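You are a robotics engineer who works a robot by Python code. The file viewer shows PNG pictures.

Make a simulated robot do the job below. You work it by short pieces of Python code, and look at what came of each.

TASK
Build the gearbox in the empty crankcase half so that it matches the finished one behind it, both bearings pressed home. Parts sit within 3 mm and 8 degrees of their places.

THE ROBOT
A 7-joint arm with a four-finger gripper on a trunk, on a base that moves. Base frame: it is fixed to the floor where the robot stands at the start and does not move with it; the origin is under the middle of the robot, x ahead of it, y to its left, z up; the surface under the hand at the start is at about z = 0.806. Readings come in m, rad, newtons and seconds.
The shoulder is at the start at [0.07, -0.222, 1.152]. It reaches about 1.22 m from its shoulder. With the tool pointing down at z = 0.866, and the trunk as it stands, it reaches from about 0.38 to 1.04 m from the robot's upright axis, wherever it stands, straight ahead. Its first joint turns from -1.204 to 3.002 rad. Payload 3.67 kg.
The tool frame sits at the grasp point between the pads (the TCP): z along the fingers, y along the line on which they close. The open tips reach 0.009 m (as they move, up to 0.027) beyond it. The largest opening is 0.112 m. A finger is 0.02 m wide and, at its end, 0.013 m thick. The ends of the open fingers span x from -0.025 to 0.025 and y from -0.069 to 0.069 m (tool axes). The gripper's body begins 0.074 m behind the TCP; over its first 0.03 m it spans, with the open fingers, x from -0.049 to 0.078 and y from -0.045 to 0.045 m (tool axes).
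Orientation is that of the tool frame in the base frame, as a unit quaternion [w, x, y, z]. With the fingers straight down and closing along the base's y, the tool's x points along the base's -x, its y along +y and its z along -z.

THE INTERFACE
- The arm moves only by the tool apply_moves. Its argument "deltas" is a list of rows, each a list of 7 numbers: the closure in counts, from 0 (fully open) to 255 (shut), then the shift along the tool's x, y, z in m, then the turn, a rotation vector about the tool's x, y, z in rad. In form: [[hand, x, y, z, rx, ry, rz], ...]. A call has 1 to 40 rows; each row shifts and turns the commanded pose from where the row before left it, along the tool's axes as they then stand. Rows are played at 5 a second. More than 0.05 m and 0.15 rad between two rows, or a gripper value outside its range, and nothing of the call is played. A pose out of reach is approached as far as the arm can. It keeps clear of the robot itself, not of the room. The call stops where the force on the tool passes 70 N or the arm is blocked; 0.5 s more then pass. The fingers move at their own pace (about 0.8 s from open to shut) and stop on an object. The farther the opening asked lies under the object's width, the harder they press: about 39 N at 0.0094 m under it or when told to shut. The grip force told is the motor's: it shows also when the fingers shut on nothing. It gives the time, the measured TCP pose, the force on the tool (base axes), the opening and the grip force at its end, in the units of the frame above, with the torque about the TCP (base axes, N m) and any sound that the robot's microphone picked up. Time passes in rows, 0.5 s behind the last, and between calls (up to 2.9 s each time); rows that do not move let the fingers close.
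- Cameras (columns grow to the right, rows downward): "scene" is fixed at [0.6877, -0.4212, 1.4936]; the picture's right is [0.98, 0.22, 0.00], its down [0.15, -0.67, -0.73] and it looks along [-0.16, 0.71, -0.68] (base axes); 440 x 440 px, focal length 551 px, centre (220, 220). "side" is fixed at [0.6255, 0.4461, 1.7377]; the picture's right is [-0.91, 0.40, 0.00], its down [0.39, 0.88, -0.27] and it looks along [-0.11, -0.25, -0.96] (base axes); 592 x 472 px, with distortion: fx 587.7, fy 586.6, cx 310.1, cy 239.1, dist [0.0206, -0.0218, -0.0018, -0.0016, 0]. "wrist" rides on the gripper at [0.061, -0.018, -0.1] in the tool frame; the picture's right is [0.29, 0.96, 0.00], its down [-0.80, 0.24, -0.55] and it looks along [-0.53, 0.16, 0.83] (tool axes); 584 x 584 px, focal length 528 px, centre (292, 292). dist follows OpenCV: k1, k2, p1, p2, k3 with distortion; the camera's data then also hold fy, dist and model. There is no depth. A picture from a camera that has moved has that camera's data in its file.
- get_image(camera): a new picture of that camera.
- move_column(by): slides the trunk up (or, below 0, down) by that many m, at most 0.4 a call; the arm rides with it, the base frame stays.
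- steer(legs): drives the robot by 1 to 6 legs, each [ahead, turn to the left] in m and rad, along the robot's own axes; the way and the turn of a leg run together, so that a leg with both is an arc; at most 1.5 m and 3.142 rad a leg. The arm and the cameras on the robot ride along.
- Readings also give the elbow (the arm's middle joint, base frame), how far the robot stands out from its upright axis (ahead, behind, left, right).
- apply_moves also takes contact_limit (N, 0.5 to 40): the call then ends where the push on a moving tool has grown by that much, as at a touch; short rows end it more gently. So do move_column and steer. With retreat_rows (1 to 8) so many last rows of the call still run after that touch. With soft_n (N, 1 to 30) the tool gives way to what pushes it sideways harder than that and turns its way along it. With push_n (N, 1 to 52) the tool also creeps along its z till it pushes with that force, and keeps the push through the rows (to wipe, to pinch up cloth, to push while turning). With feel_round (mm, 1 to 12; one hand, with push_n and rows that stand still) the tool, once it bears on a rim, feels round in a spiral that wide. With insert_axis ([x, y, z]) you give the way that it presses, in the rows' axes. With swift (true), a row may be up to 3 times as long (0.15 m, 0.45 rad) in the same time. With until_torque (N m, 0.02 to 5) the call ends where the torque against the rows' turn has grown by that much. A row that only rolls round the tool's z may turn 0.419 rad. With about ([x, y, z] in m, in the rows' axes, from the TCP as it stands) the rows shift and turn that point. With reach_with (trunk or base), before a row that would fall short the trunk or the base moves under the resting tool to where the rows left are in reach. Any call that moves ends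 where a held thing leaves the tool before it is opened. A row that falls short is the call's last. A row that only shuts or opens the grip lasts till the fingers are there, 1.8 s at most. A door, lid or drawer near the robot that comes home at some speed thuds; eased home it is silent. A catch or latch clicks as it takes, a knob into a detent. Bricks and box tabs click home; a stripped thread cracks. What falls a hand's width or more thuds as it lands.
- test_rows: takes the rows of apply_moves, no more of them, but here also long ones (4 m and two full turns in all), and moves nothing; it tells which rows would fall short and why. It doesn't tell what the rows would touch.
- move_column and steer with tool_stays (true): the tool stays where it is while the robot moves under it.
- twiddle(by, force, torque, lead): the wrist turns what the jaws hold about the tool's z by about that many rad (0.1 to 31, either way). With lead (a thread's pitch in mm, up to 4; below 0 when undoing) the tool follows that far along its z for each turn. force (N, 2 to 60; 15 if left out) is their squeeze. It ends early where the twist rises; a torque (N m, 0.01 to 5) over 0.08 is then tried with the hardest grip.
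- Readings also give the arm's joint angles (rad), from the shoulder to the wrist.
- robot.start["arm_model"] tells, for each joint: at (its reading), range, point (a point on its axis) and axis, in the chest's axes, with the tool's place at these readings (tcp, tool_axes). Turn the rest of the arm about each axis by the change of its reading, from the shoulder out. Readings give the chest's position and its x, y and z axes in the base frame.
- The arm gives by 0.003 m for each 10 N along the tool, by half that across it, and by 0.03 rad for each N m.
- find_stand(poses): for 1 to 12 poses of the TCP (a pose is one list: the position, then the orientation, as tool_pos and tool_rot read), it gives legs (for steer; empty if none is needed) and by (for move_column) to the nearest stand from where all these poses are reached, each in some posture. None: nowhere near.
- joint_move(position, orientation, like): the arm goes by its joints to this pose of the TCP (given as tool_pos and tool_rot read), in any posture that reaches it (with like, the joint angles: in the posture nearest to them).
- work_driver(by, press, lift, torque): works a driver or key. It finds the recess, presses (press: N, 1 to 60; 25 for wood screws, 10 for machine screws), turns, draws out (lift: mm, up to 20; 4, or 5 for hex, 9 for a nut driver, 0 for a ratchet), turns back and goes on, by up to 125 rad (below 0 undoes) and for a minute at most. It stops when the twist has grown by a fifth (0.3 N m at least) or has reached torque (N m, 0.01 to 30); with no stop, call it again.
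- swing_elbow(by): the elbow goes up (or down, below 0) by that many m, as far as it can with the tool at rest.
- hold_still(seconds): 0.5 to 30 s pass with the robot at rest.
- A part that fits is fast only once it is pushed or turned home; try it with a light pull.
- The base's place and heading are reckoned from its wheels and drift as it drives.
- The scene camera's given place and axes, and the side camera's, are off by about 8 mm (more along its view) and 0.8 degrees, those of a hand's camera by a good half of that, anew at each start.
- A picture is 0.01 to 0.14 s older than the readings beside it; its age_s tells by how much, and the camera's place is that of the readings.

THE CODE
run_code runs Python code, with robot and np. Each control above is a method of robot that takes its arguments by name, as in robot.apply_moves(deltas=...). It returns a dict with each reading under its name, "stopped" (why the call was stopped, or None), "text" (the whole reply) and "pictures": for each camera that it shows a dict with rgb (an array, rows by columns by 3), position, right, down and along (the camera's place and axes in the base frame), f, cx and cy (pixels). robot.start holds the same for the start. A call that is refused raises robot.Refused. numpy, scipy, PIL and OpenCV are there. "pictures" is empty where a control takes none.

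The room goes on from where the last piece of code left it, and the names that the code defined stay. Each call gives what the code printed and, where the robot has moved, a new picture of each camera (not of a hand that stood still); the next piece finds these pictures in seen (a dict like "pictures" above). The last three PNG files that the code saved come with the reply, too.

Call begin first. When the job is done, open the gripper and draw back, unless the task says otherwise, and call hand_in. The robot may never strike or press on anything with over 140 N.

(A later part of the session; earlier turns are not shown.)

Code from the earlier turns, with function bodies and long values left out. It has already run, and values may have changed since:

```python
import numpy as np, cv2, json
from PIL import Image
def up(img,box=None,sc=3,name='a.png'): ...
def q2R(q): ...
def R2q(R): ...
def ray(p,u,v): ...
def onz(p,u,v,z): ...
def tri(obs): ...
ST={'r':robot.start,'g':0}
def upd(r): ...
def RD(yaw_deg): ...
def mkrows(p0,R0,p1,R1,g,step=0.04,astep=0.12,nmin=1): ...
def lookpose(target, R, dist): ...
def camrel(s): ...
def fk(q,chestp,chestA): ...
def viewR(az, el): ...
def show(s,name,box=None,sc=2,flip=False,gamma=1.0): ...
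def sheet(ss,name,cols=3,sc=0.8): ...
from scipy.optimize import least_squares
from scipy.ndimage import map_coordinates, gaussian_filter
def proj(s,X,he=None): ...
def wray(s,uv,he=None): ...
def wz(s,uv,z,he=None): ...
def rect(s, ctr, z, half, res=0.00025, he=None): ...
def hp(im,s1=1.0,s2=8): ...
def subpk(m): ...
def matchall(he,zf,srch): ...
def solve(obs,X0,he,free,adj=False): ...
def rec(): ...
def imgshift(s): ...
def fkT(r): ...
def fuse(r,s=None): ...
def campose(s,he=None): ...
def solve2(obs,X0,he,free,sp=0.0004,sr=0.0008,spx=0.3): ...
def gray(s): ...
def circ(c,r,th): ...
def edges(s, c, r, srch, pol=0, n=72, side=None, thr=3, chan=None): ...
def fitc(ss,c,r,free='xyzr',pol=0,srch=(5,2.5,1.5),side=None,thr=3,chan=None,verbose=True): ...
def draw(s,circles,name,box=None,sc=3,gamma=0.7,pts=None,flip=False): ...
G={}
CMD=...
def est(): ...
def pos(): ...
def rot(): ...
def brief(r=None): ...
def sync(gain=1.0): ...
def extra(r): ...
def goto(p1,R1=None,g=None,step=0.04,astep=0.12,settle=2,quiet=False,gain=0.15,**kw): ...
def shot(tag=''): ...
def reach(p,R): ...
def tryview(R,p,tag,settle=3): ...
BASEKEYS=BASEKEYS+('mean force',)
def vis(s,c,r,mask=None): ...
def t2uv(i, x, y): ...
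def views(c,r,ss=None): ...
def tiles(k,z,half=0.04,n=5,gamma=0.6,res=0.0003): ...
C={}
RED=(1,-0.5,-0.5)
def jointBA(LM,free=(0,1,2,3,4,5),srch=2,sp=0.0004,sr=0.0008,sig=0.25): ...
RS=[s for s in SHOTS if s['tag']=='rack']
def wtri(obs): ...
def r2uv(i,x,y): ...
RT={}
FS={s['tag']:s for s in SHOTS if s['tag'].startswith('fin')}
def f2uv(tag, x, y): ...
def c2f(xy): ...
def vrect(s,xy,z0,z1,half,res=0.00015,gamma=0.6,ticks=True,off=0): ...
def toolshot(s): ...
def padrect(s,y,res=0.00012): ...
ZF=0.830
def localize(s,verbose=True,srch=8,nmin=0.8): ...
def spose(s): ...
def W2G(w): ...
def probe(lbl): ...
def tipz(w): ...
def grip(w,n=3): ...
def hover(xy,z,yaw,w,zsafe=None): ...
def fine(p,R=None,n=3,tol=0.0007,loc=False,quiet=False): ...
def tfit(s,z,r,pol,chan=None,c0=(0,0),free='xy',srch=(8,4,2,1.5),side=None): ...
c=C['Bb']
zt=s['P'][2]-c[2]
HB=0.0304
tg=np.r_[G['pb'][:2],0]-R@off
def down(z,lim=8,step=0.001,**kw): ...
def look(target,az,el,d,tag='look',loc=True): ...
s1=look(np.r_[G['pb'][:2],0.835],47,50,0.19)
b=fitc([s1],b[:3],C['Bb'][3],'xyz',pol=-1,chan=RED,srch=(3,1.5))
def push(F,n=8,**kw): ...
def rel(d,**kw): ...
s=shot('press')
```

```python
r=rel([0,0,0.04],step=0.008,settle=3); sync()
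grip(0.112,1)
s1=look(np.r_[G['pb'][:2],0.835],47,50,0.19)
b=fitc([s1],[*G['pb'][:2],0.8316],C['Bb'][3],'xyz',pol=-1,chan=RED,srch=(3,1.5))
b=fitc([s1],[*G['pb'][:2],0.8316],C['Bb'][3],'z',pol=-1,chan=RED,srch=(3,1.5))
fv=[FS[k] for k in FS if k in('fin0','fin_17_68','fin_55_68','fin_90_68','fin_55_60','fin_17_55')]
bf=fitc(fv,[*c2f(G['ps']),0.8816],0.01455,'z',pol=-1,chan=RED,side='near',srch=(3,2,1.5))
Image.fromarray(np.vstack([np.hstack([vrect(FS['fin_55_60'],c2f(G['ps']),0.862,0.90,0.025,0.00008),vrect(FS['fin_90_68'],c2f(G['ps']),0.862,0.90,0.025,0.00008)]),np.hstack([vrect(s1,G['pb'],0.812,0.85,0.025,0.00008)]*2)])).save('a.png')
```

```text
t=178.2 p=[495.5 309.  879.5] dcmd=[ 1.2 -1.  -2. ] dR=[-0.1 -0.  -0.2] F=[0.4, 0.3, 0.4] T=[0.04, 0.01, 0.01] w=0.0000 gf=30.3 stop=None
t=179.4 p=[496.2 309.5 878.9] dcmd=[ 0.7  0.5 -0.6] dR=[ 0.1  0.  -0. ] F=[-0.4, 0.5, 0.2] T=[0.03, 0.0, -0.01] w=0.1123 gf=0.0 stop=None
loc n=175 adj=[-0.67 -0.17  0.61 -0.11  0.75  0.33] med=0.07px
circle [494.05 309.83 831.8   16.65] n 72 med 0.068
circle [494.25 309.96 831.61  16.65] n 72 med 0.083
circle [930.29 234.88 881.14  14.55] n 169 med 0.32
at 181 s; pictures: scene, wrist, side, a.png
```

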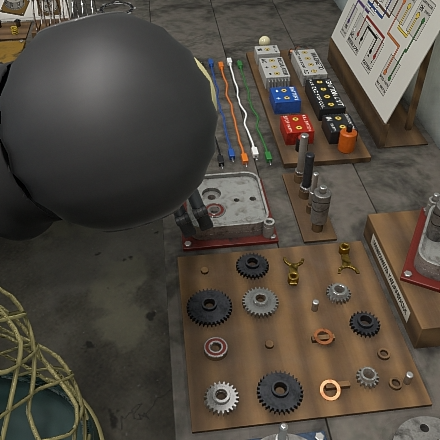

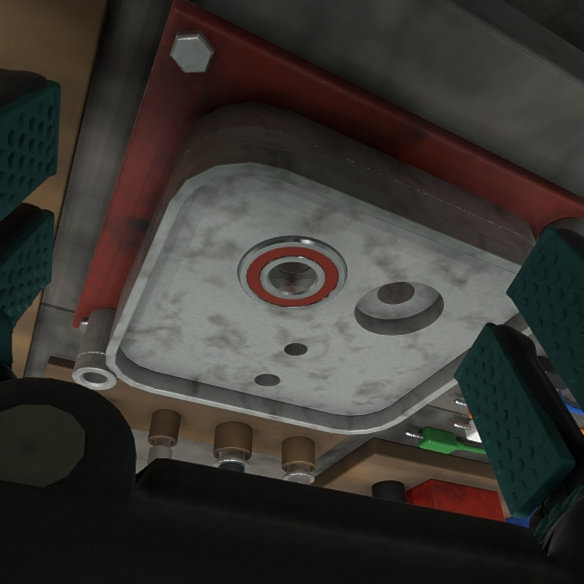

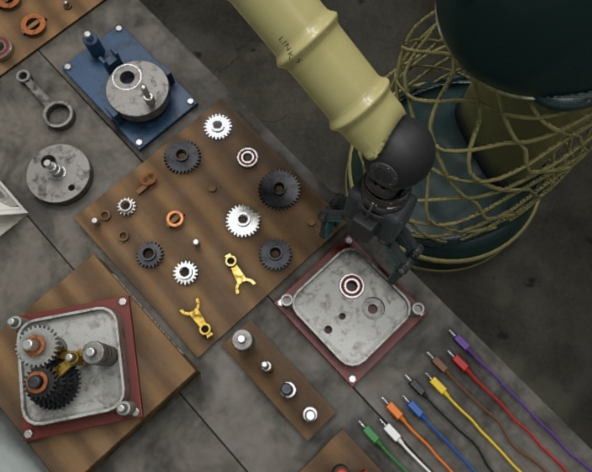

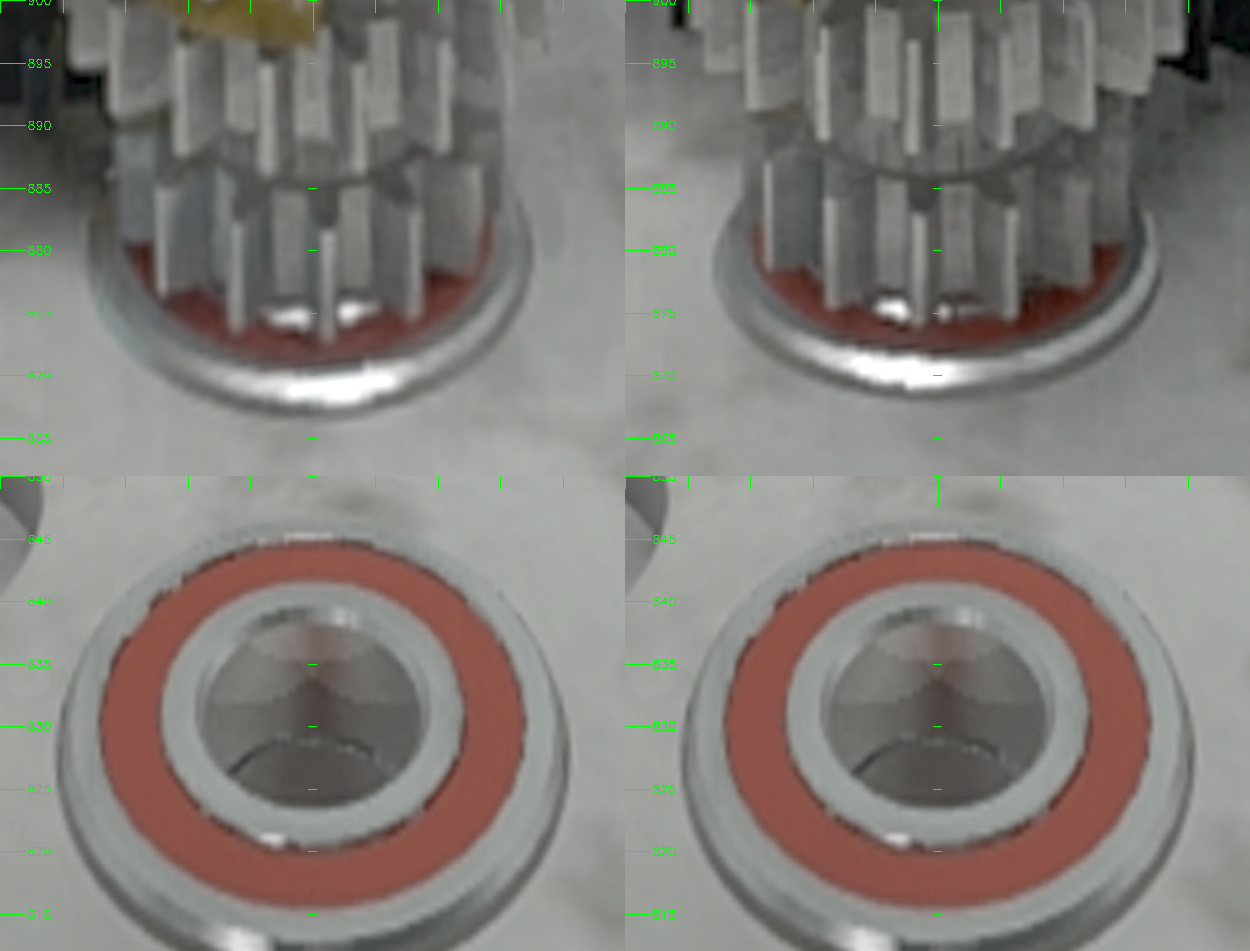

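```python
c=C['Bs']
goto([*CMD['p'][:2],0.93],RD(20),quiet=True,settle=0,gain=0)
hover(c,0.853,20,0.045,zsafe=0.93)
s=fine([c[0],c[1],0.848],RD(20),n=2)
x=fitc([s],c[:3],c[3],'xy',pol=-1,chan=RED); print((x-c)*1e3)
r=goto([c[0],c[1],0.8105+tipz(0.034)],step=0.003,contact_limit=4,gain=0)
s=fine([c[0],c[1],0.8105+tipz(0.034)],n=1)
r=grip(0.023,4)
s=shot('Bs_g'); print(s['P']); zt=s['P'][2]-c[2]; HB=s['P'][2]-0.806
tfit(s,zt,c[3],-1,RED)
r=rel([0,0,0.03],step=0.005)
s=shot('Bs_h'); H=tfit(s,zt,c[3],-1,RED); H2=tfit(s,zt,c[3],-1,RED,free='xyz')
draw(toolshot(s),[H],'a.png',(142,100,442,400),4)
```

```text
t=185.0 p=[560.3  39.1 851.6] dcmd=[-2.5  2.3 -1.4] dR=[0.2 0.  0.2] F=[0.2, 0.3, 0.4] T=[0.0, -0.03, -0.01] w=0.0448 gf=0.1 stop=None
fine it 2 err [-0.09 -1.44 -0.31] rot [-3.8 -1.2  1.8] 
circle [561.77  36.58 816.43  14.55] n 72 med 0.068
[-1.0335 -0.2051  0.      0.    ]
t=187.8 p=[564.6  36.3 836.1] dcmd=[ 1.8 -0.4 -1.2] dR=[-0.2 -0.1  0.1] F=[0.7, 1.1, -0.6] T=[0.0, 0.02, -0.02] w=0.0448 gf=0.1 stop=None
fine it 1 err [-0.34  0.19  0.75] rot [-4.3 -2.   2. ] 
t=189.7 p=[563.2  37.5 838. ] dcmd=[0.4 0.7 0.7] dR=[-0.2 -0.1 -0.5] F=[-0.6, -0.3, 0.7] T=[0.04, 0.0, -0.01] w=0.0333 gf=37.8 stop=None
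[0.5632 0.0373 0.838 ]
circle [-0.52 -0.17 21.56 14.55] n 62 med 0.156
t=191.6 p=[562.7  38.  866.9] dcmd=[-0.1  1.3 -0.4] dR=[-0.2 -0.1 -0.4] F=[-0.5, -0.5, -0.6] T=[0.01, 0.0, -0.01] w=0.0333 gf=37.8 stop=None
circle [-0.5  -0.18 21.56 14.55] n 61 med 0.112
circle [ 0.21 -0.23 19.94 14.55] n 72 med 0.057
at 192 s; pictures: scene, wrist, side, a.png
```

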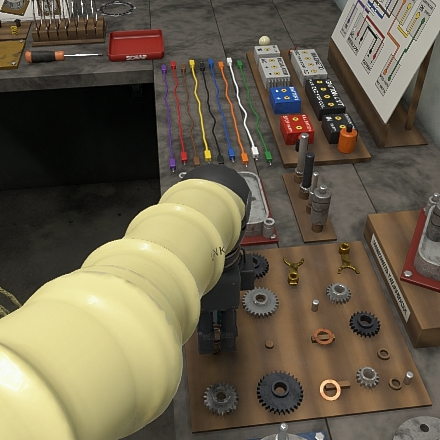

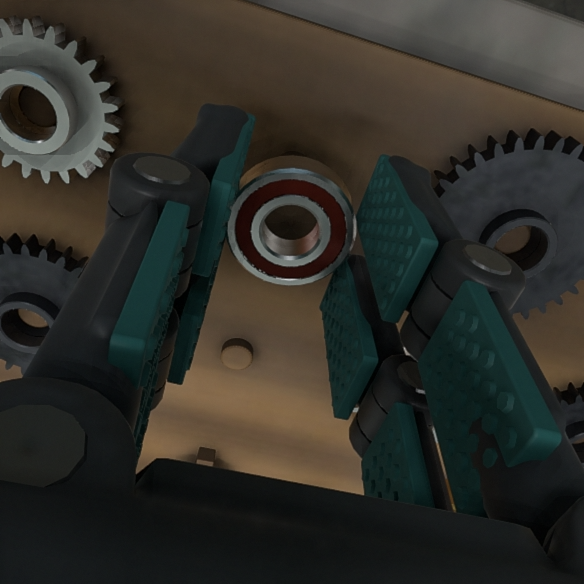

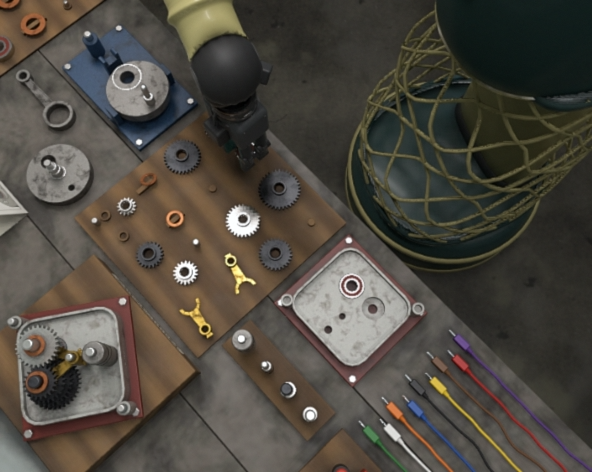

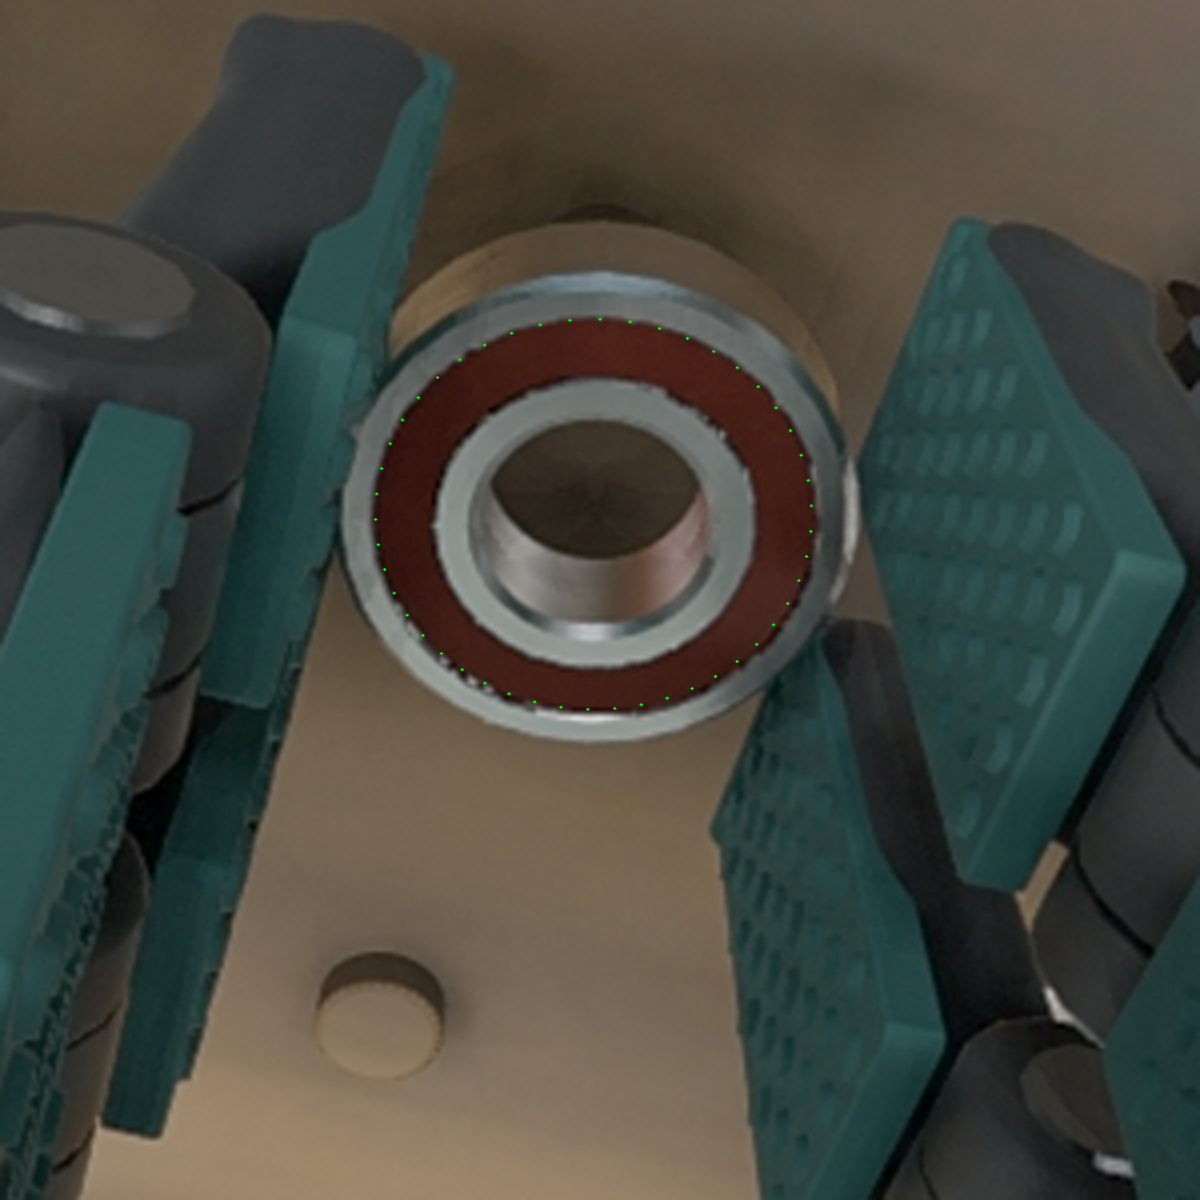

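```python
HB=0.0312; off=np.array([0.0,-0.0002,0])
R=RD(20); tg=np.r_[G['ps'][:2],0]-R@off
hover(tg,0.872,20,None,zsafe=0.90)
s=fine([tg[0],tg[1],ZF+0.003+HB],R,loc=True,tol=0.0004,n=4); localize(s)
r=down(ZF-0.003+HB,10,0.0007)
s=shot('in'); localize(s); print(spose(s)[0]*1e3-[*tg[:2]*1e3,0]); tfit(s,zt,c[3],-1,RED,free='xyz')
show(s,'a.png',(142,80,442,380),4,False,0.7)
```

```text
t=195.5 p=[481.4 355.6 871.2] dcmd=[ 3.7  0.4 -0.8] dR=[-0.2 -0.1 -0.5] F=[0.5, -0.1, -1.1] T=[0.0, 0.01, 0.0] w=0.0333 gf=37.8 stop=None
fine it 4 err [-0.14 -0.36  0.14] rot [-3.6 -0.6  1.4] loc
loc n=38 adj=[-0.83  0.97 -0.75 -0.1   0.38  1.08] med=0.18px
t=200.8 p=[479.  354.1 859.1] dcmd=[ 1.3 -1.1  0.9] dR=[-0.3 -0.1  0. ] F=[-0.5, 0.6, -0.3] T=[0.0, 0.01, -0.03] w=0.0333 gf=37.2 stop=None
loc n=38 adj=[-1.24  0.63 -0.05 -0.12  0.38 -0.14] med=0.23px
[ -0.3226  -0.3585 859.188 ]
circle [ 0.17 -0.25 20.08 14.55] n 72 med 0.041
at 201 s; pictures: scene, wrist, side, a.png
```

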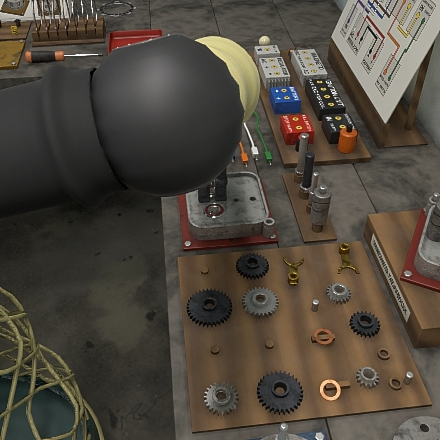

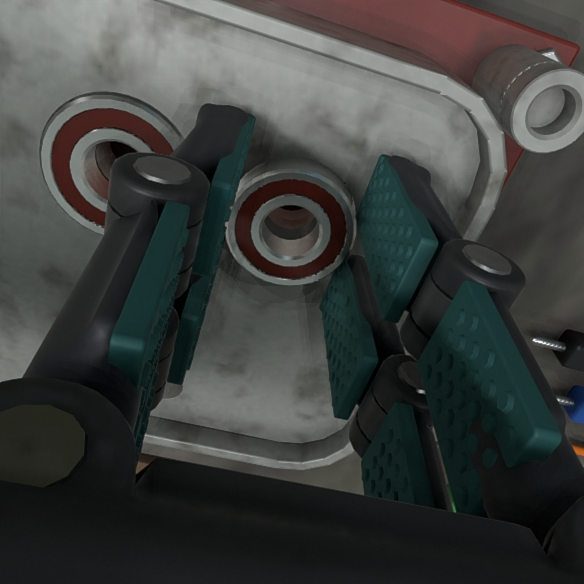

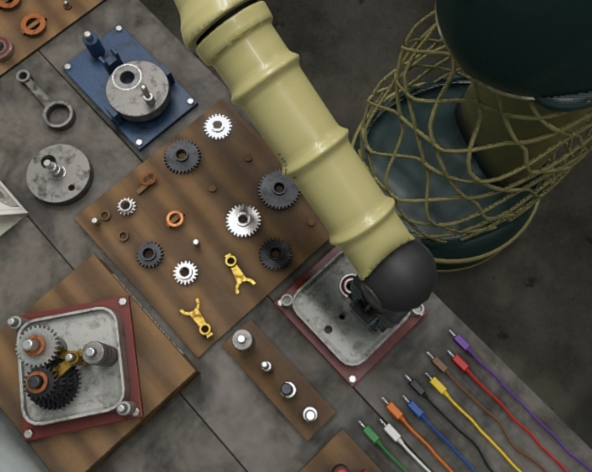

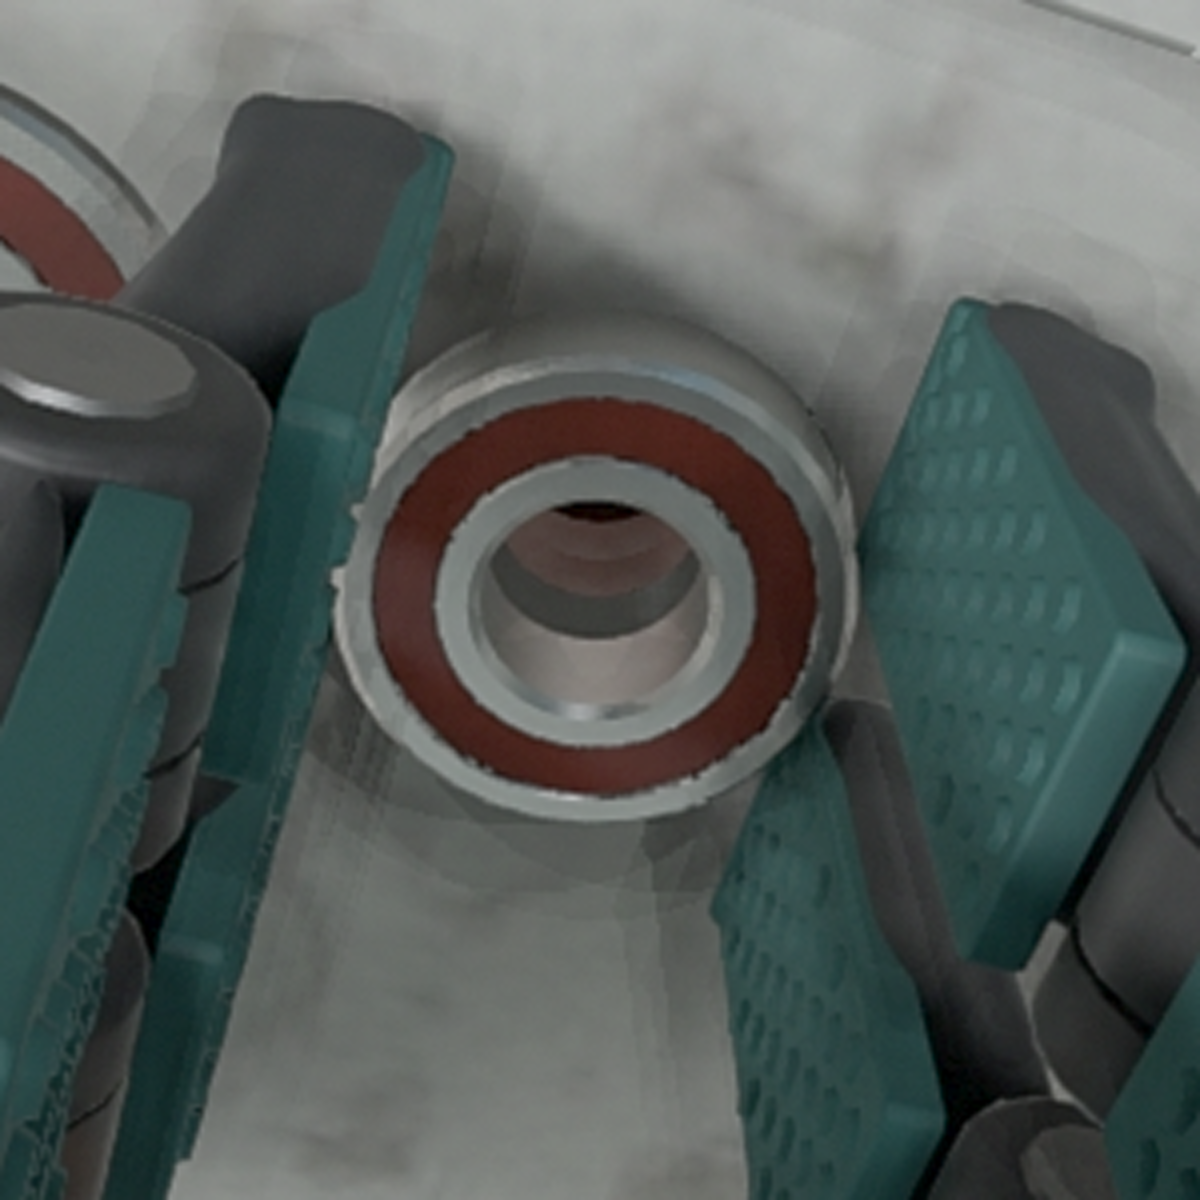

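```python
grip(0.043,3)
rel([0,0,0.025],step=0.01,quiet=True); grip(0.112,1)
MID=np.r_[(G['pb'][:2]+G['ps'][:2])/2,0.832]
def bearings():
    a=look(MID,20,20,0.19); b=look(MID,70,45,0.2); c_=look(MID,0,45,0.2)
    for k,kk in (('Bb','pb'),('Bs','ps')):
        x=fitc([a,b,c_],[*G[kk][:2],0.832],C[k][3],'xyz',pol=-1,chan=RED,srch=(8,4,2,1.5),verbose=False); print(k,np.round((x[:3]-G[kk][:3])*1e3,2))
    return a,b,c_
B0=bearings(); show(B0[1],'a.png',(142,142,442,442),4,True,0.7)
```

```text
t=201.8 p=[478.9 354.  859. ] dcmd=[ 1.2 -1.2  0.8] dR=[-0.3 -0.1  0. ] F=[0.4, -0.4, 1.1] T=[0.03, -0.01, -0.04] w=0.0433 gf=0.2 stop=None
t=204.0 p=[478.2 355.7 881.9] dcmd=[ 0.5  0.6 -1.3] dR=[-0.1  0.1  0. ] F=[0.2, -0.2, 1.1] T=[0.0, 0.02, 0.01] w=0.1119 gf=0.0 stop=None
loc n=148 adj=[-0.22  0.22 -0.04 -1.85  0.35  0.15] med=0.13px
loc n=174 adj=[-0.39 -0.31  0.31 -0.78  0.   -0.75] med=0.09px
loc n=175 adj=[-0.24 -0.14 -0.13  0.38  0.43 -0.43] med=0.07px
Bb [-0.02  0.02  1.71]
Bs [-0.17 -0.05  1.64]
at 211 s; pictures: scene, wrist, side, a.png
```

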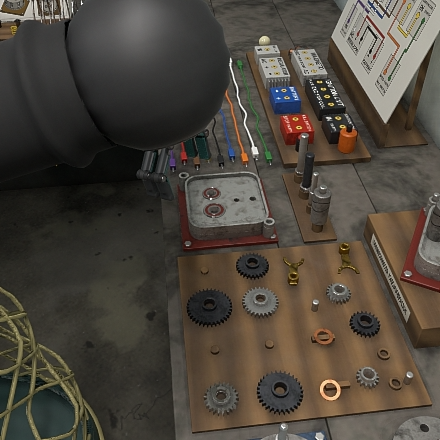

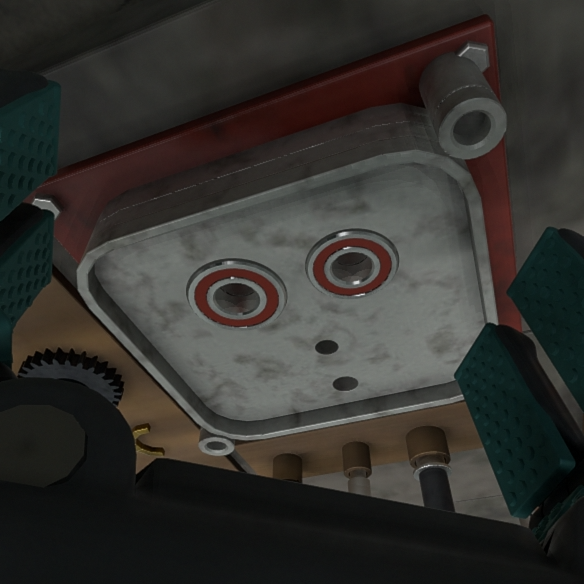

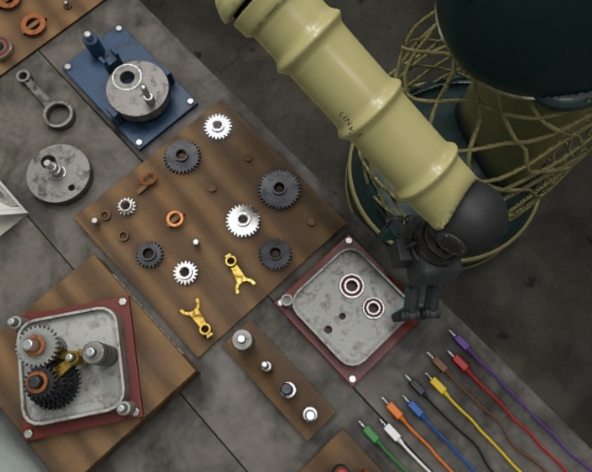

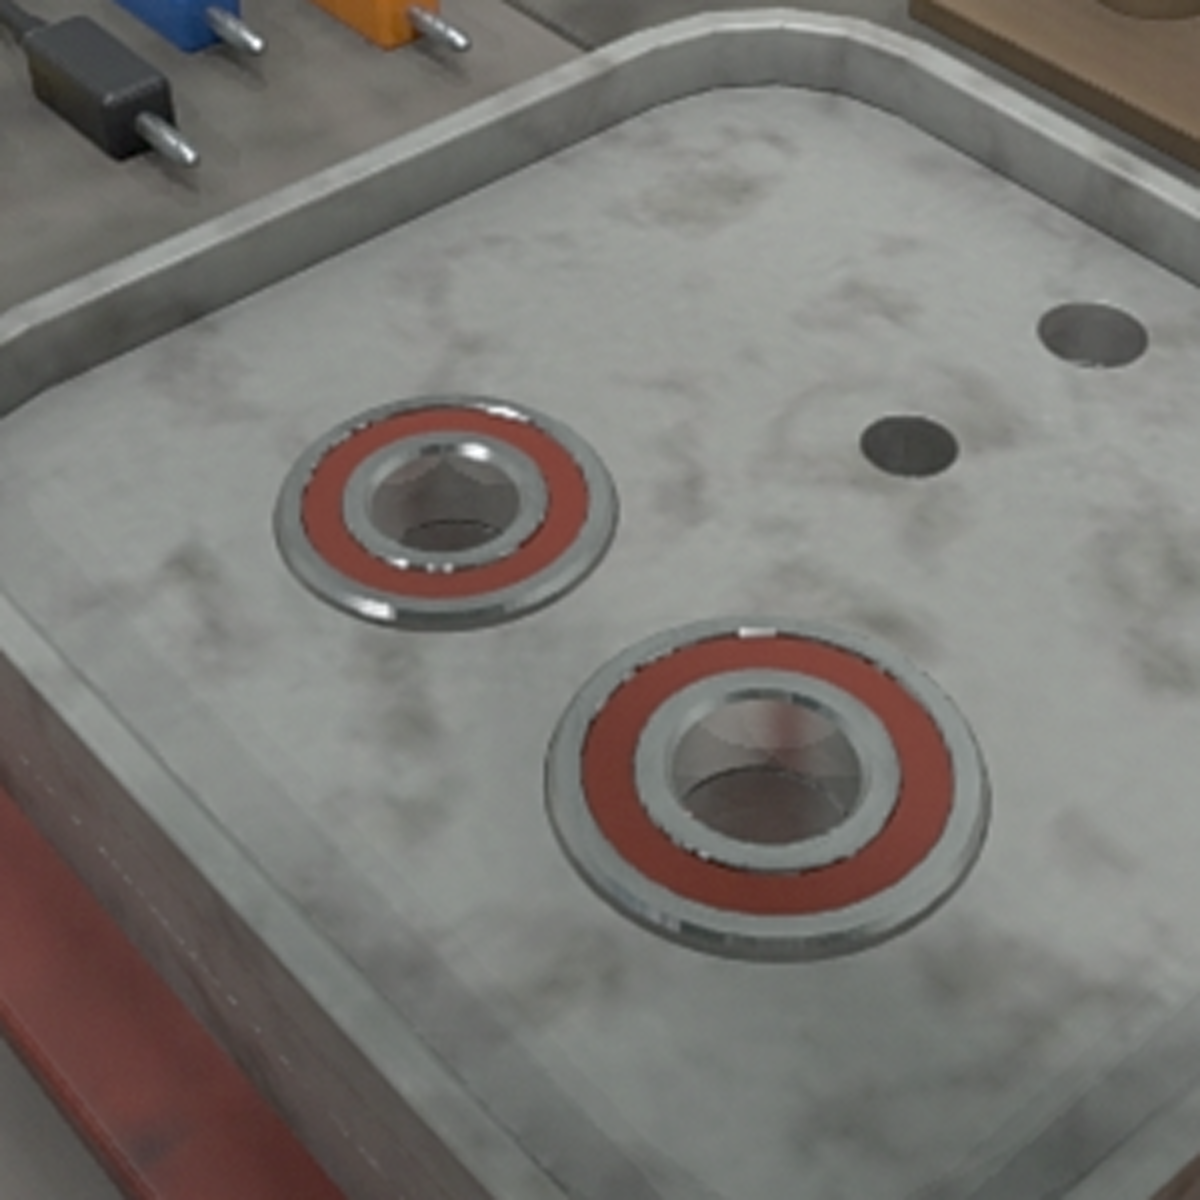

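```python
def pressb(k,F=48):
    goto([*G[k][:2],0.89],RD(20),quiet=True); grip(0.0,3)
    goto([*G[k][:2],0.866],step=0.01,quiet=True); fine([*G[k][:2],0.863],RD(20),loc=True,n=2)
    r=down(0.854,4)
    r=push(25,6); r=push(F,10)
    s=shot('press'); localize(s); print(spose(s)[0]*1e3)
    r=rel([0,0,0.04],step=0.008,settle=3); sync()
    grip(0.112,1)
pressb('ps')
B1=bearings(); show(B1[1],'a.png',(142,142,442,442),4,True,0.7)
```

```text
t=214.3 p=[477.6 356.3 890.5] dcmd=[0.1 1.1 0.4] dR=[ 0.2 -0.1 -0. ] F=[0.0, -0.1, -0.4] T=[-0.02, 0.03, 0.02] w=0.0000 gf=29.5 stop=None
fine it 2 err [ 0.37 -0.25 -0.42] rot [-5.3 -1.6 -1.8] loc
t=219.1 p=[478.6 354.5 857.5] dcmd=[ 0.8 -0.5  0.5] dR=[ 0.3  0.  -0.1] F=[-0.5, 0.9, 1.7] T=[0.0, 0.01, -0.02] w=0.0000 gf=29.0 stop=stopped in row 9: the force on the tool changed by as much as was asked; the commanded pose now lies on the row's line, as far along as the tool got
t=220.5 p=[480.3 355.6 856.8] dcmd=[ 2.5  0.6 -0.2] dR=[ 0.3 -0.  -0.1] F=[-0.4, -0.3, 24.8] T=[-0.16, 0.03, -0.02] w=0.0000 gf=31.4 stop=None
   >> mean force: [-0.07, -0.83, 20.98]
t=222.7 p=[478.5 354.8 856.3] dcmd=[ 0.7 -0.2  7. ] dR=[ 0.3  0.  -0. ] F=[0.4, -3.7, 46.4] T=[-0.26, 0.13, 0.04] w=0.0000 gf=31.6 stop=None
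   >> mean force: [0.31, -2.4, 45.03]
loc n=19 adj=[ 0.21  0.29  0.93 -0.01 -0.02 -1.63] med=0.29px
[479.0834 355.1449 857.4672]
t=224.6 p=[479.  356.9 878.9] dcmd=[ 1.3  1.9 -3.5] dR=[ 0.3  0.  -0.1] F=[0.2, -0.4, 0.7] T=[0.0, -0.01, 0.02] w=0.0000 gf=29.7 stop=None
t=225.8 p=[479.2 356.3 877.8] dcmd=[ 0.2 -0.5 -1.1] dR=[-0.1 -0.   0. ] F=[-0.4, 0.7, 0.0] T=[0.03, 0.0, -0.01] w=0.1115 gf=0.1 stop=None
loc n=148 adj=[-0.44 -0.38  0.04 -1.35  0.17  0.91] med=0.13px
loc n=175 adj=[ 0.1   0.11  0.32 -0.45 -0.18 -0.96] med=0.05px
loc n=168 adj=[ 0.51  0.66  0.8   0.01 -0.04  0.02] med=0.06px
Bb [-0.02  0.02  1.71]
Bs [-0.07  0.05  1.75]
at 233 s; pictures: scene, wrist, side, a.png
```

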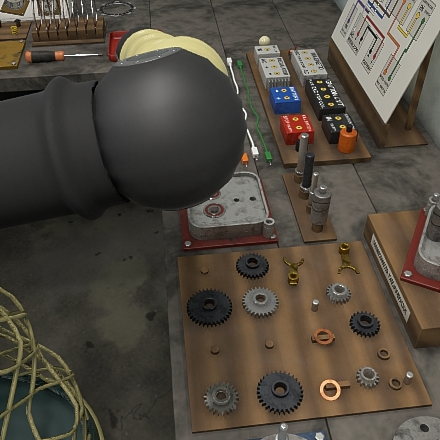

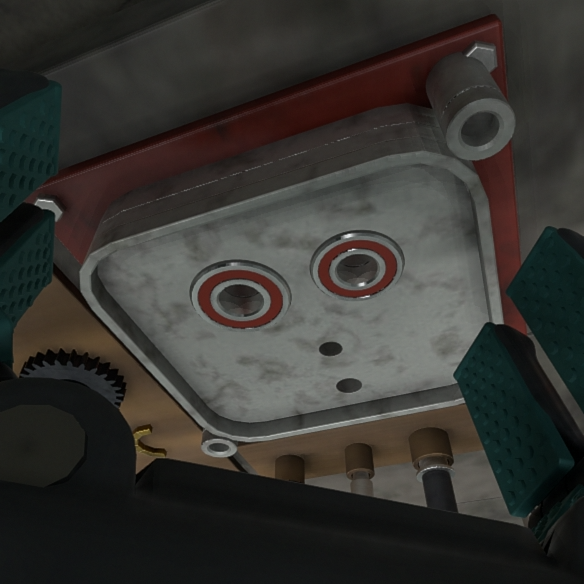

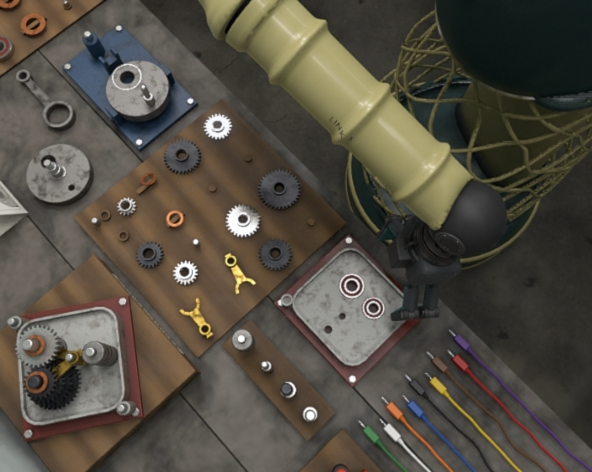

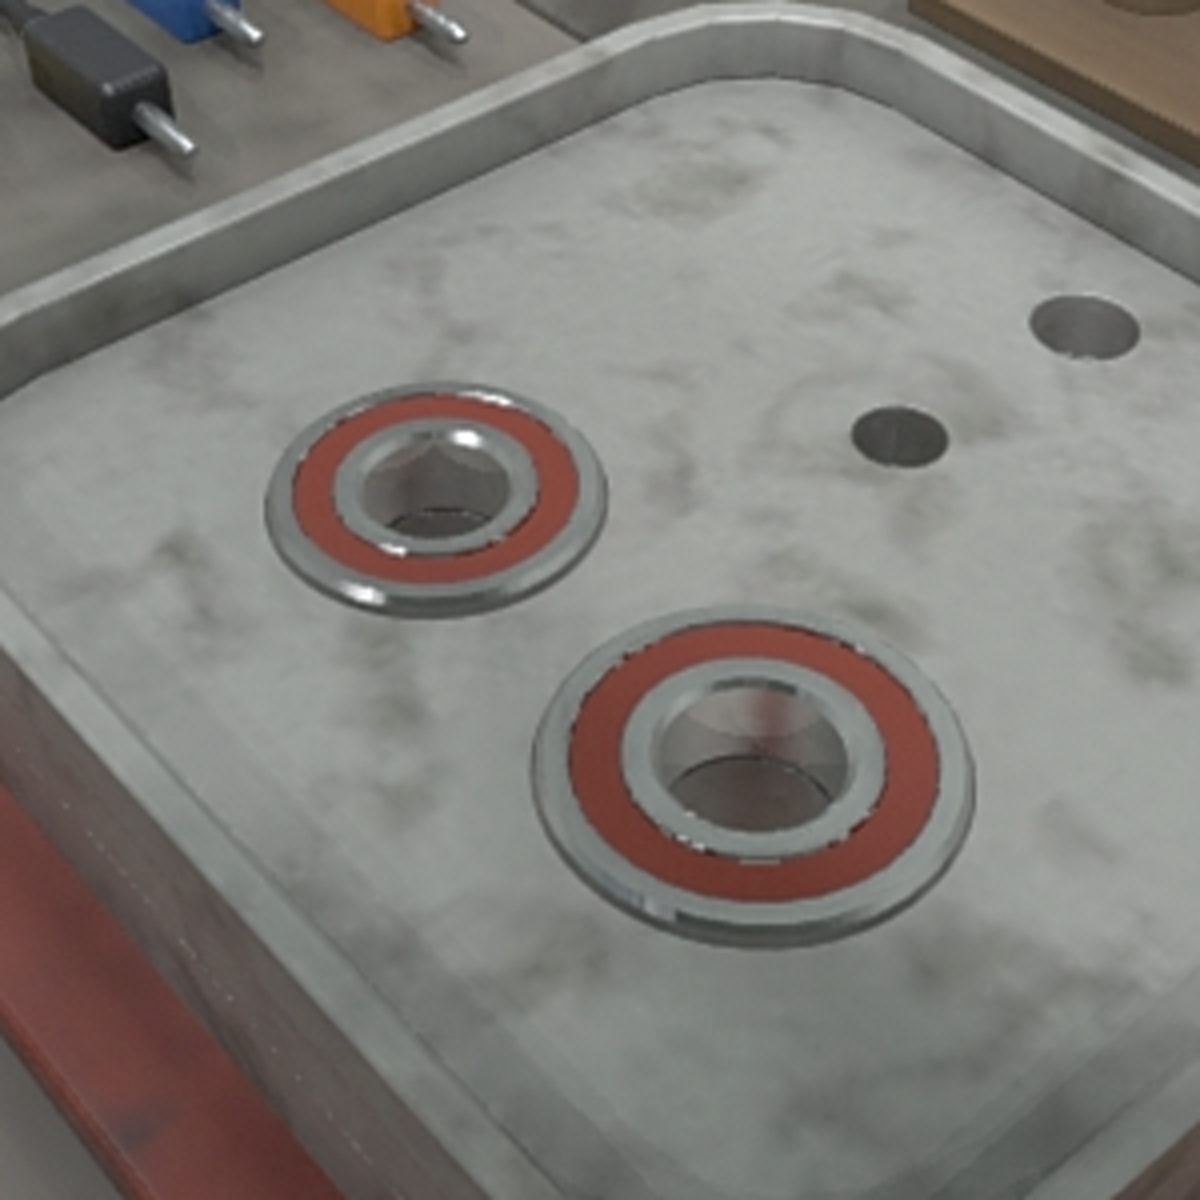

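```python
for k in ('pb','ps'):
    goto([*G[k][:2],0.89],RD(20),quiet=True); grip(0.0,3)
    goto([*G[k][:2],0.866],step=0.01,quiet=True); fine([*G[k][:2],0.863],RD(20),loc=True,n=1)
    r=down(0.854,4); r=push(6,4)
    r=upd(robot.apply_moves(deltas=[[255,0,0.0007,0,0,0,0]]*5+[[255,0,0,0,0,0,0]]*2,push_n=6)); brief(r)
    sync(); r=rel([0,0,0.025],step=0.008,settle=3); sync()
grip(0.112,1)
B2=bearings()
```

```text
t=236.2 p=[493.8 309.8 889.1] dcmd=[-0.4 -0.3 -0.7] dR=[0.1 0.1 0.1] F=[-0.3, -0.2, 0.0] T=[0.03, 0.02, 0.02] w=0.0003 gf=31.9 stop=None
fine it 1 err [-0.49  0.53  1.12] rot [-0.3  1.6  2.7] loc
t=240.3 p=[494.4 309.5 855.9] dcmd=[ 0.1 -0.4  0.1] dR=[0.1 0.2 0.1] F=[-0.6, -0.8, 0.5] T=[0.01, 0.0, 0.01] w=0.0003 gf=31.2 stop=stopped in row 9: the force on the tool changed by as much as was asked; the commanded pose now lies on the row's line, as far along as the tool got
t=241.2 p=[494.3 309.5 855.8] dcmd=[ 0.1 -0.5  0.1] dR=[0.1 0.1 0.1] F=[-0.7, -0.8, 6.1] T=[-0.02, -0.03, 0.01] w=0.0003 gf=31.7 stop=None
   >> mean force: [-0.16, -0.18, 5.25]
t=242.8 p=[493.8 311.6 856.6] dcmd=[-0.4  1.7  2.6] dR=[-0.1 -0.1  0. ] F=[1.4, -4.2, 5.0] T=[-0.04, -0.04, 0.01] w=0.0003 gf=32.0 stop=None
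t=244.3 p=[492.6 313.3 880.1] dcmd=[-1.2  1.7 -1.5] dR=[-0.   0.1  0. ] F=[-0.4, 0.5, 0.5] T=[0.01, -0.03, 0.03] w=0.0003 gf=31.7 stop=None
t=245.9 p=[477.5 355.1 889.2] dcmd=[-0.3  0.2 -0.7] dR=[-0.  -0.   0.2] F=[-0.7, -0.6, 0.4] T=[-0.01, 0.0, -0.02] w=0.0003 gf=31.4 stop=None
fine it 1 err [ 0.48 -0.56 -0.86] rot [-1.6  0.3  1.1] loc
t=249.9 p=[479.3 354.6 857.7] dcmd=[ 1.5 -0.4  0.3] dR=[-0.   0.   0.1] F=[0.2, 0.5, 0.9] T=[0.0, 0.0, -0.03] w=0.0003 gf=32.0 stop=stopped in row 7: the force on the tool changed by as much as was asked; the commanded pose now lies on the row's line, as far along as the tool got
t=250.8 p=[479.3 354.2 857.1] dcmd=[ 1.5 -0.8 -0.3] dR=[-0.   0.   0.1] F=[-1.0, -0.5, 4.6] T=[-0.01, -0.01, -0.03] w=0.0003 gf=31.3 stop=None
   >> mean force: [0.57, 0.19, 4.89]
t=252.4 p=[479.2 356.  856.8] dcmd=[1.4 1.  1. ] dR=[-0.2 -0.  -0. ] F=[0.7, -3.8, 6.2] T=[-0.01, 0.0, 0.01] w=0.0003 gf=31.4 stop=None
t=253.9 p=[476.6 357.7 879.3] dcmd=[-2.6  1.7 -2.4] dR=[0.2 0.1 0.2] F=[-0.2, 1.2, 0.0] T=[0.01, 0.01, -0.01] w=0.0003 gf=31.7 stop=None
t=255.1 p=[476.9 357.2 879.2] dcmd=[ 0.3 -0.5 -0.2] dR=[ 0.1 -0.4 -0.1] F=[-0.1, -0.5, -0.1] T=[0.01, 0.01, 0.0] w=0.1115 gf=0.1 stop=None
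loc n=153 adj=[ 0.34  0.24  0.45 -0.62  0.53  0.84] med=0.14px
loc n=175 adj=[ 0.58 -0.52  0.11 -0.85  0.1  -0.09] med=0.09px
loc n=170 adj=[-0.38  0.87  0.5   1.11  0.55 -0.25] med=0.08px
Bb [-0.03  0.03  1.68]
Bs [-0.08  0.07  1.71]
at 262 s; pictures: scene, wrist, side
```

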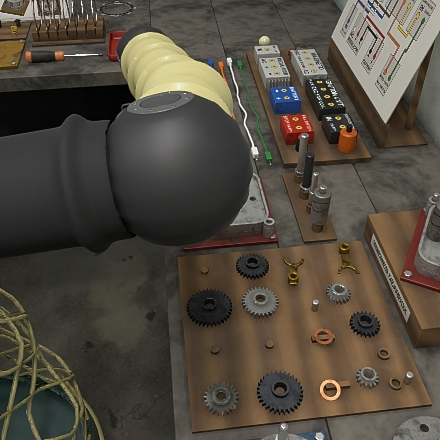

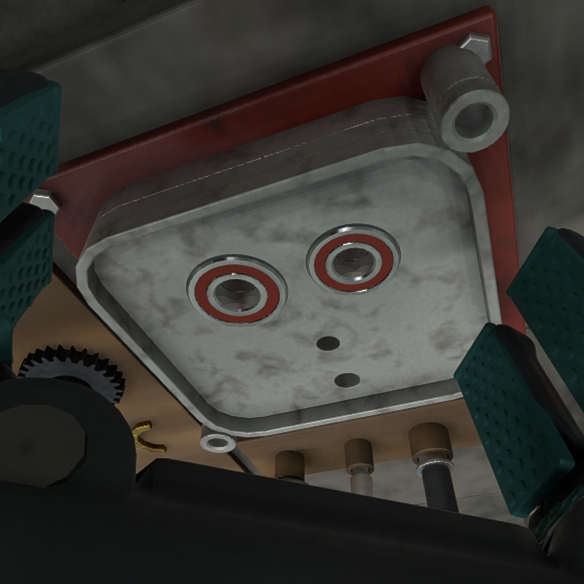

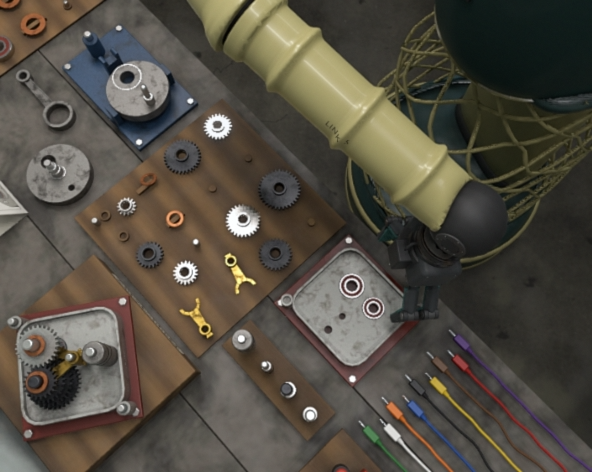

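```python
goto([*CMD['p'][:2],0.99],RD(20),quiet=True,settle=0,gain=0)
c=RT['DS']
hover(c,0.955,110,0.034,zsafe=0.99)
s=fine([c[0],c[1],0.95],RD(110),n=2)
def cylfit(ss,xy,r,z0,z1,free='xy',srch=(5,2.5,1.5),thr=2.5,verbose=True,n=24,pol=0,tilt=(0,0)):
    # silhouette fit of a near-vertical cylinder; xy at z0; params x,y,r,a(dx/dz),b(dy/dz)
    x=np.array([xy[0],xy[1],r,*tilt],float); idx=['xyrab'.index(k) for k in free]
    for sr in srch:
        E=[]
        for s in ss:
            cam=campose(s)[0]; Gi=gray(s); pts_=[]
            for sg in (-1,1):
                zs=np.linspace(z0,z1,n); ctr=np.c_[x[0]+x[3]*(zs-z0),x[1]+x[4]*(zs-z0),zs]
                d=cam[:2]-ctr[:,:2]; L=np.linalg.norm(d,axis=1); ang=np.arctan2(d[:,1],d[:,0])+sg*np.arccos(x[2]/L)
                nrm=np.c_[np.cos(ang),np.sin(ang),0*ang]; uv=proj(s,ctr+x[2]*nrm)
                t=uv[-1]-uv[0];t/=np.linalg.norm(t); nr=np.array([t[1],-t[0]]); nr*=np.sign(nr@(proj(s,ctr[0]+2*x[2]*nrm[0])-uv[0]))
                dd=np.arange(-sr-0.5,sr+0.51,0.25)
                pr=0
                for o in (-1,0,1):
                    P_=uv[:,None]+nr*dd[None,:,None]+t*o
                    pr=pr+np.stack([map_coordinates(Gi[...,k],[P_[...,1],P_[...,0]],order=1,mode='nearest') for k in range(3)],-1)/3
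                g=pr[:,4:]-pr[:,:-4]; sc=np.sqrt((g**2).mean(-1)) if pol==0 else pol*g.mean(-1); d2=dd[2:-2]
                for i in range(n):
                    j=sc[i].argmax()
                    if j in(0,len(d2)-1) or sc[i,j]<thr: continue
                    a,b,c_=sc[i,j-1:j+2]; pts_.append(uv[i]+nr*(d2[j]+0.125*(a-c_)/(a-2*b+c_-1e-9)))
            E.append(np.array(pts_).reshape(-1,2))
        def f(v):
            y=x.copy();y[idx]=v;ax=np.array([y[3],y[4],1.]);ax/=np.linalg.norm(ax);out=[]
            for s,e in zip(ss,E):
                if not len(e): continue
                o,d=wray(s,e); nn=np.cross(d,ax); nn/=np.linalg.norm(nn,axis=1,keepdims=True)
                out.append((np.abs(nn@(np.array([y[0],y[1],z0])-o))-y[2])*1e3)
            return np.concatenate(out)
        r_=least_squares(f,x[idx],loss='cauchy',f_scale=0.12,x_scale=1e-3); x[idx]=r_.x
    if verbose: print('cyl',np.round(x*1e3,2),'n',len(r_.fun),'med',np.median(np.abs(r_.fun)).round(3))
    return x
CY={}
CY['DS']=cylfit(RS,RT['DS'],0.0083,0.845,0.895,'xyr'); CY['SS']=cylfit(RS[1:],RT['SS'],0.0074,0.845,0.9,'xyr')
CY['rod']=cylfit(RS,RT['rod'],0.005,0.862,0.89,'xyr'); CY['drum']=cylfit(RS,RT['drum'],0.015,0.84,0.885,'xyr')
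cylfit(RS,RT['DS'],0.0083,0.845,0.895,'xyrab');
draw(s,[[*CY['DS'][:2],0.9015,CY['DS'][2]],[*CY['DS'][:2],0.831,0.0113]],'a.png',sc=2)
```

```text
t=268.0 p=[646.1 416.1 955.5] dcmd=[-0.2 -0.2  0.5] dR=[-0.  -0.3  0. ] F=[-0.6, -0.6, -0.7] T=[-0.01, 0.01, 0.01] w=0.0337 gf=0.2 stop=None
fine it 1 err [ 0.02 -0.02 -0.59] rot [-1.9  2.   0.6] 
cyl [646.34 416.61   8.31   0.     0.  ] n 157 med 0.12
cyl [629.85 461.52   7.44   0.     0.  ] n 120 med 0.081
cyl [662.24 373.58   4.98   0.     0.  ] n 141 med 0.148
cyl [678.76 328.46  14.88   0.     0.  ] n 158 med 0.184
cyl [646.35 416.6    8.31  -0.53   0.42] n 157 med 0.117
at 269 s; pictures: scene, wrist, side, a.png
```

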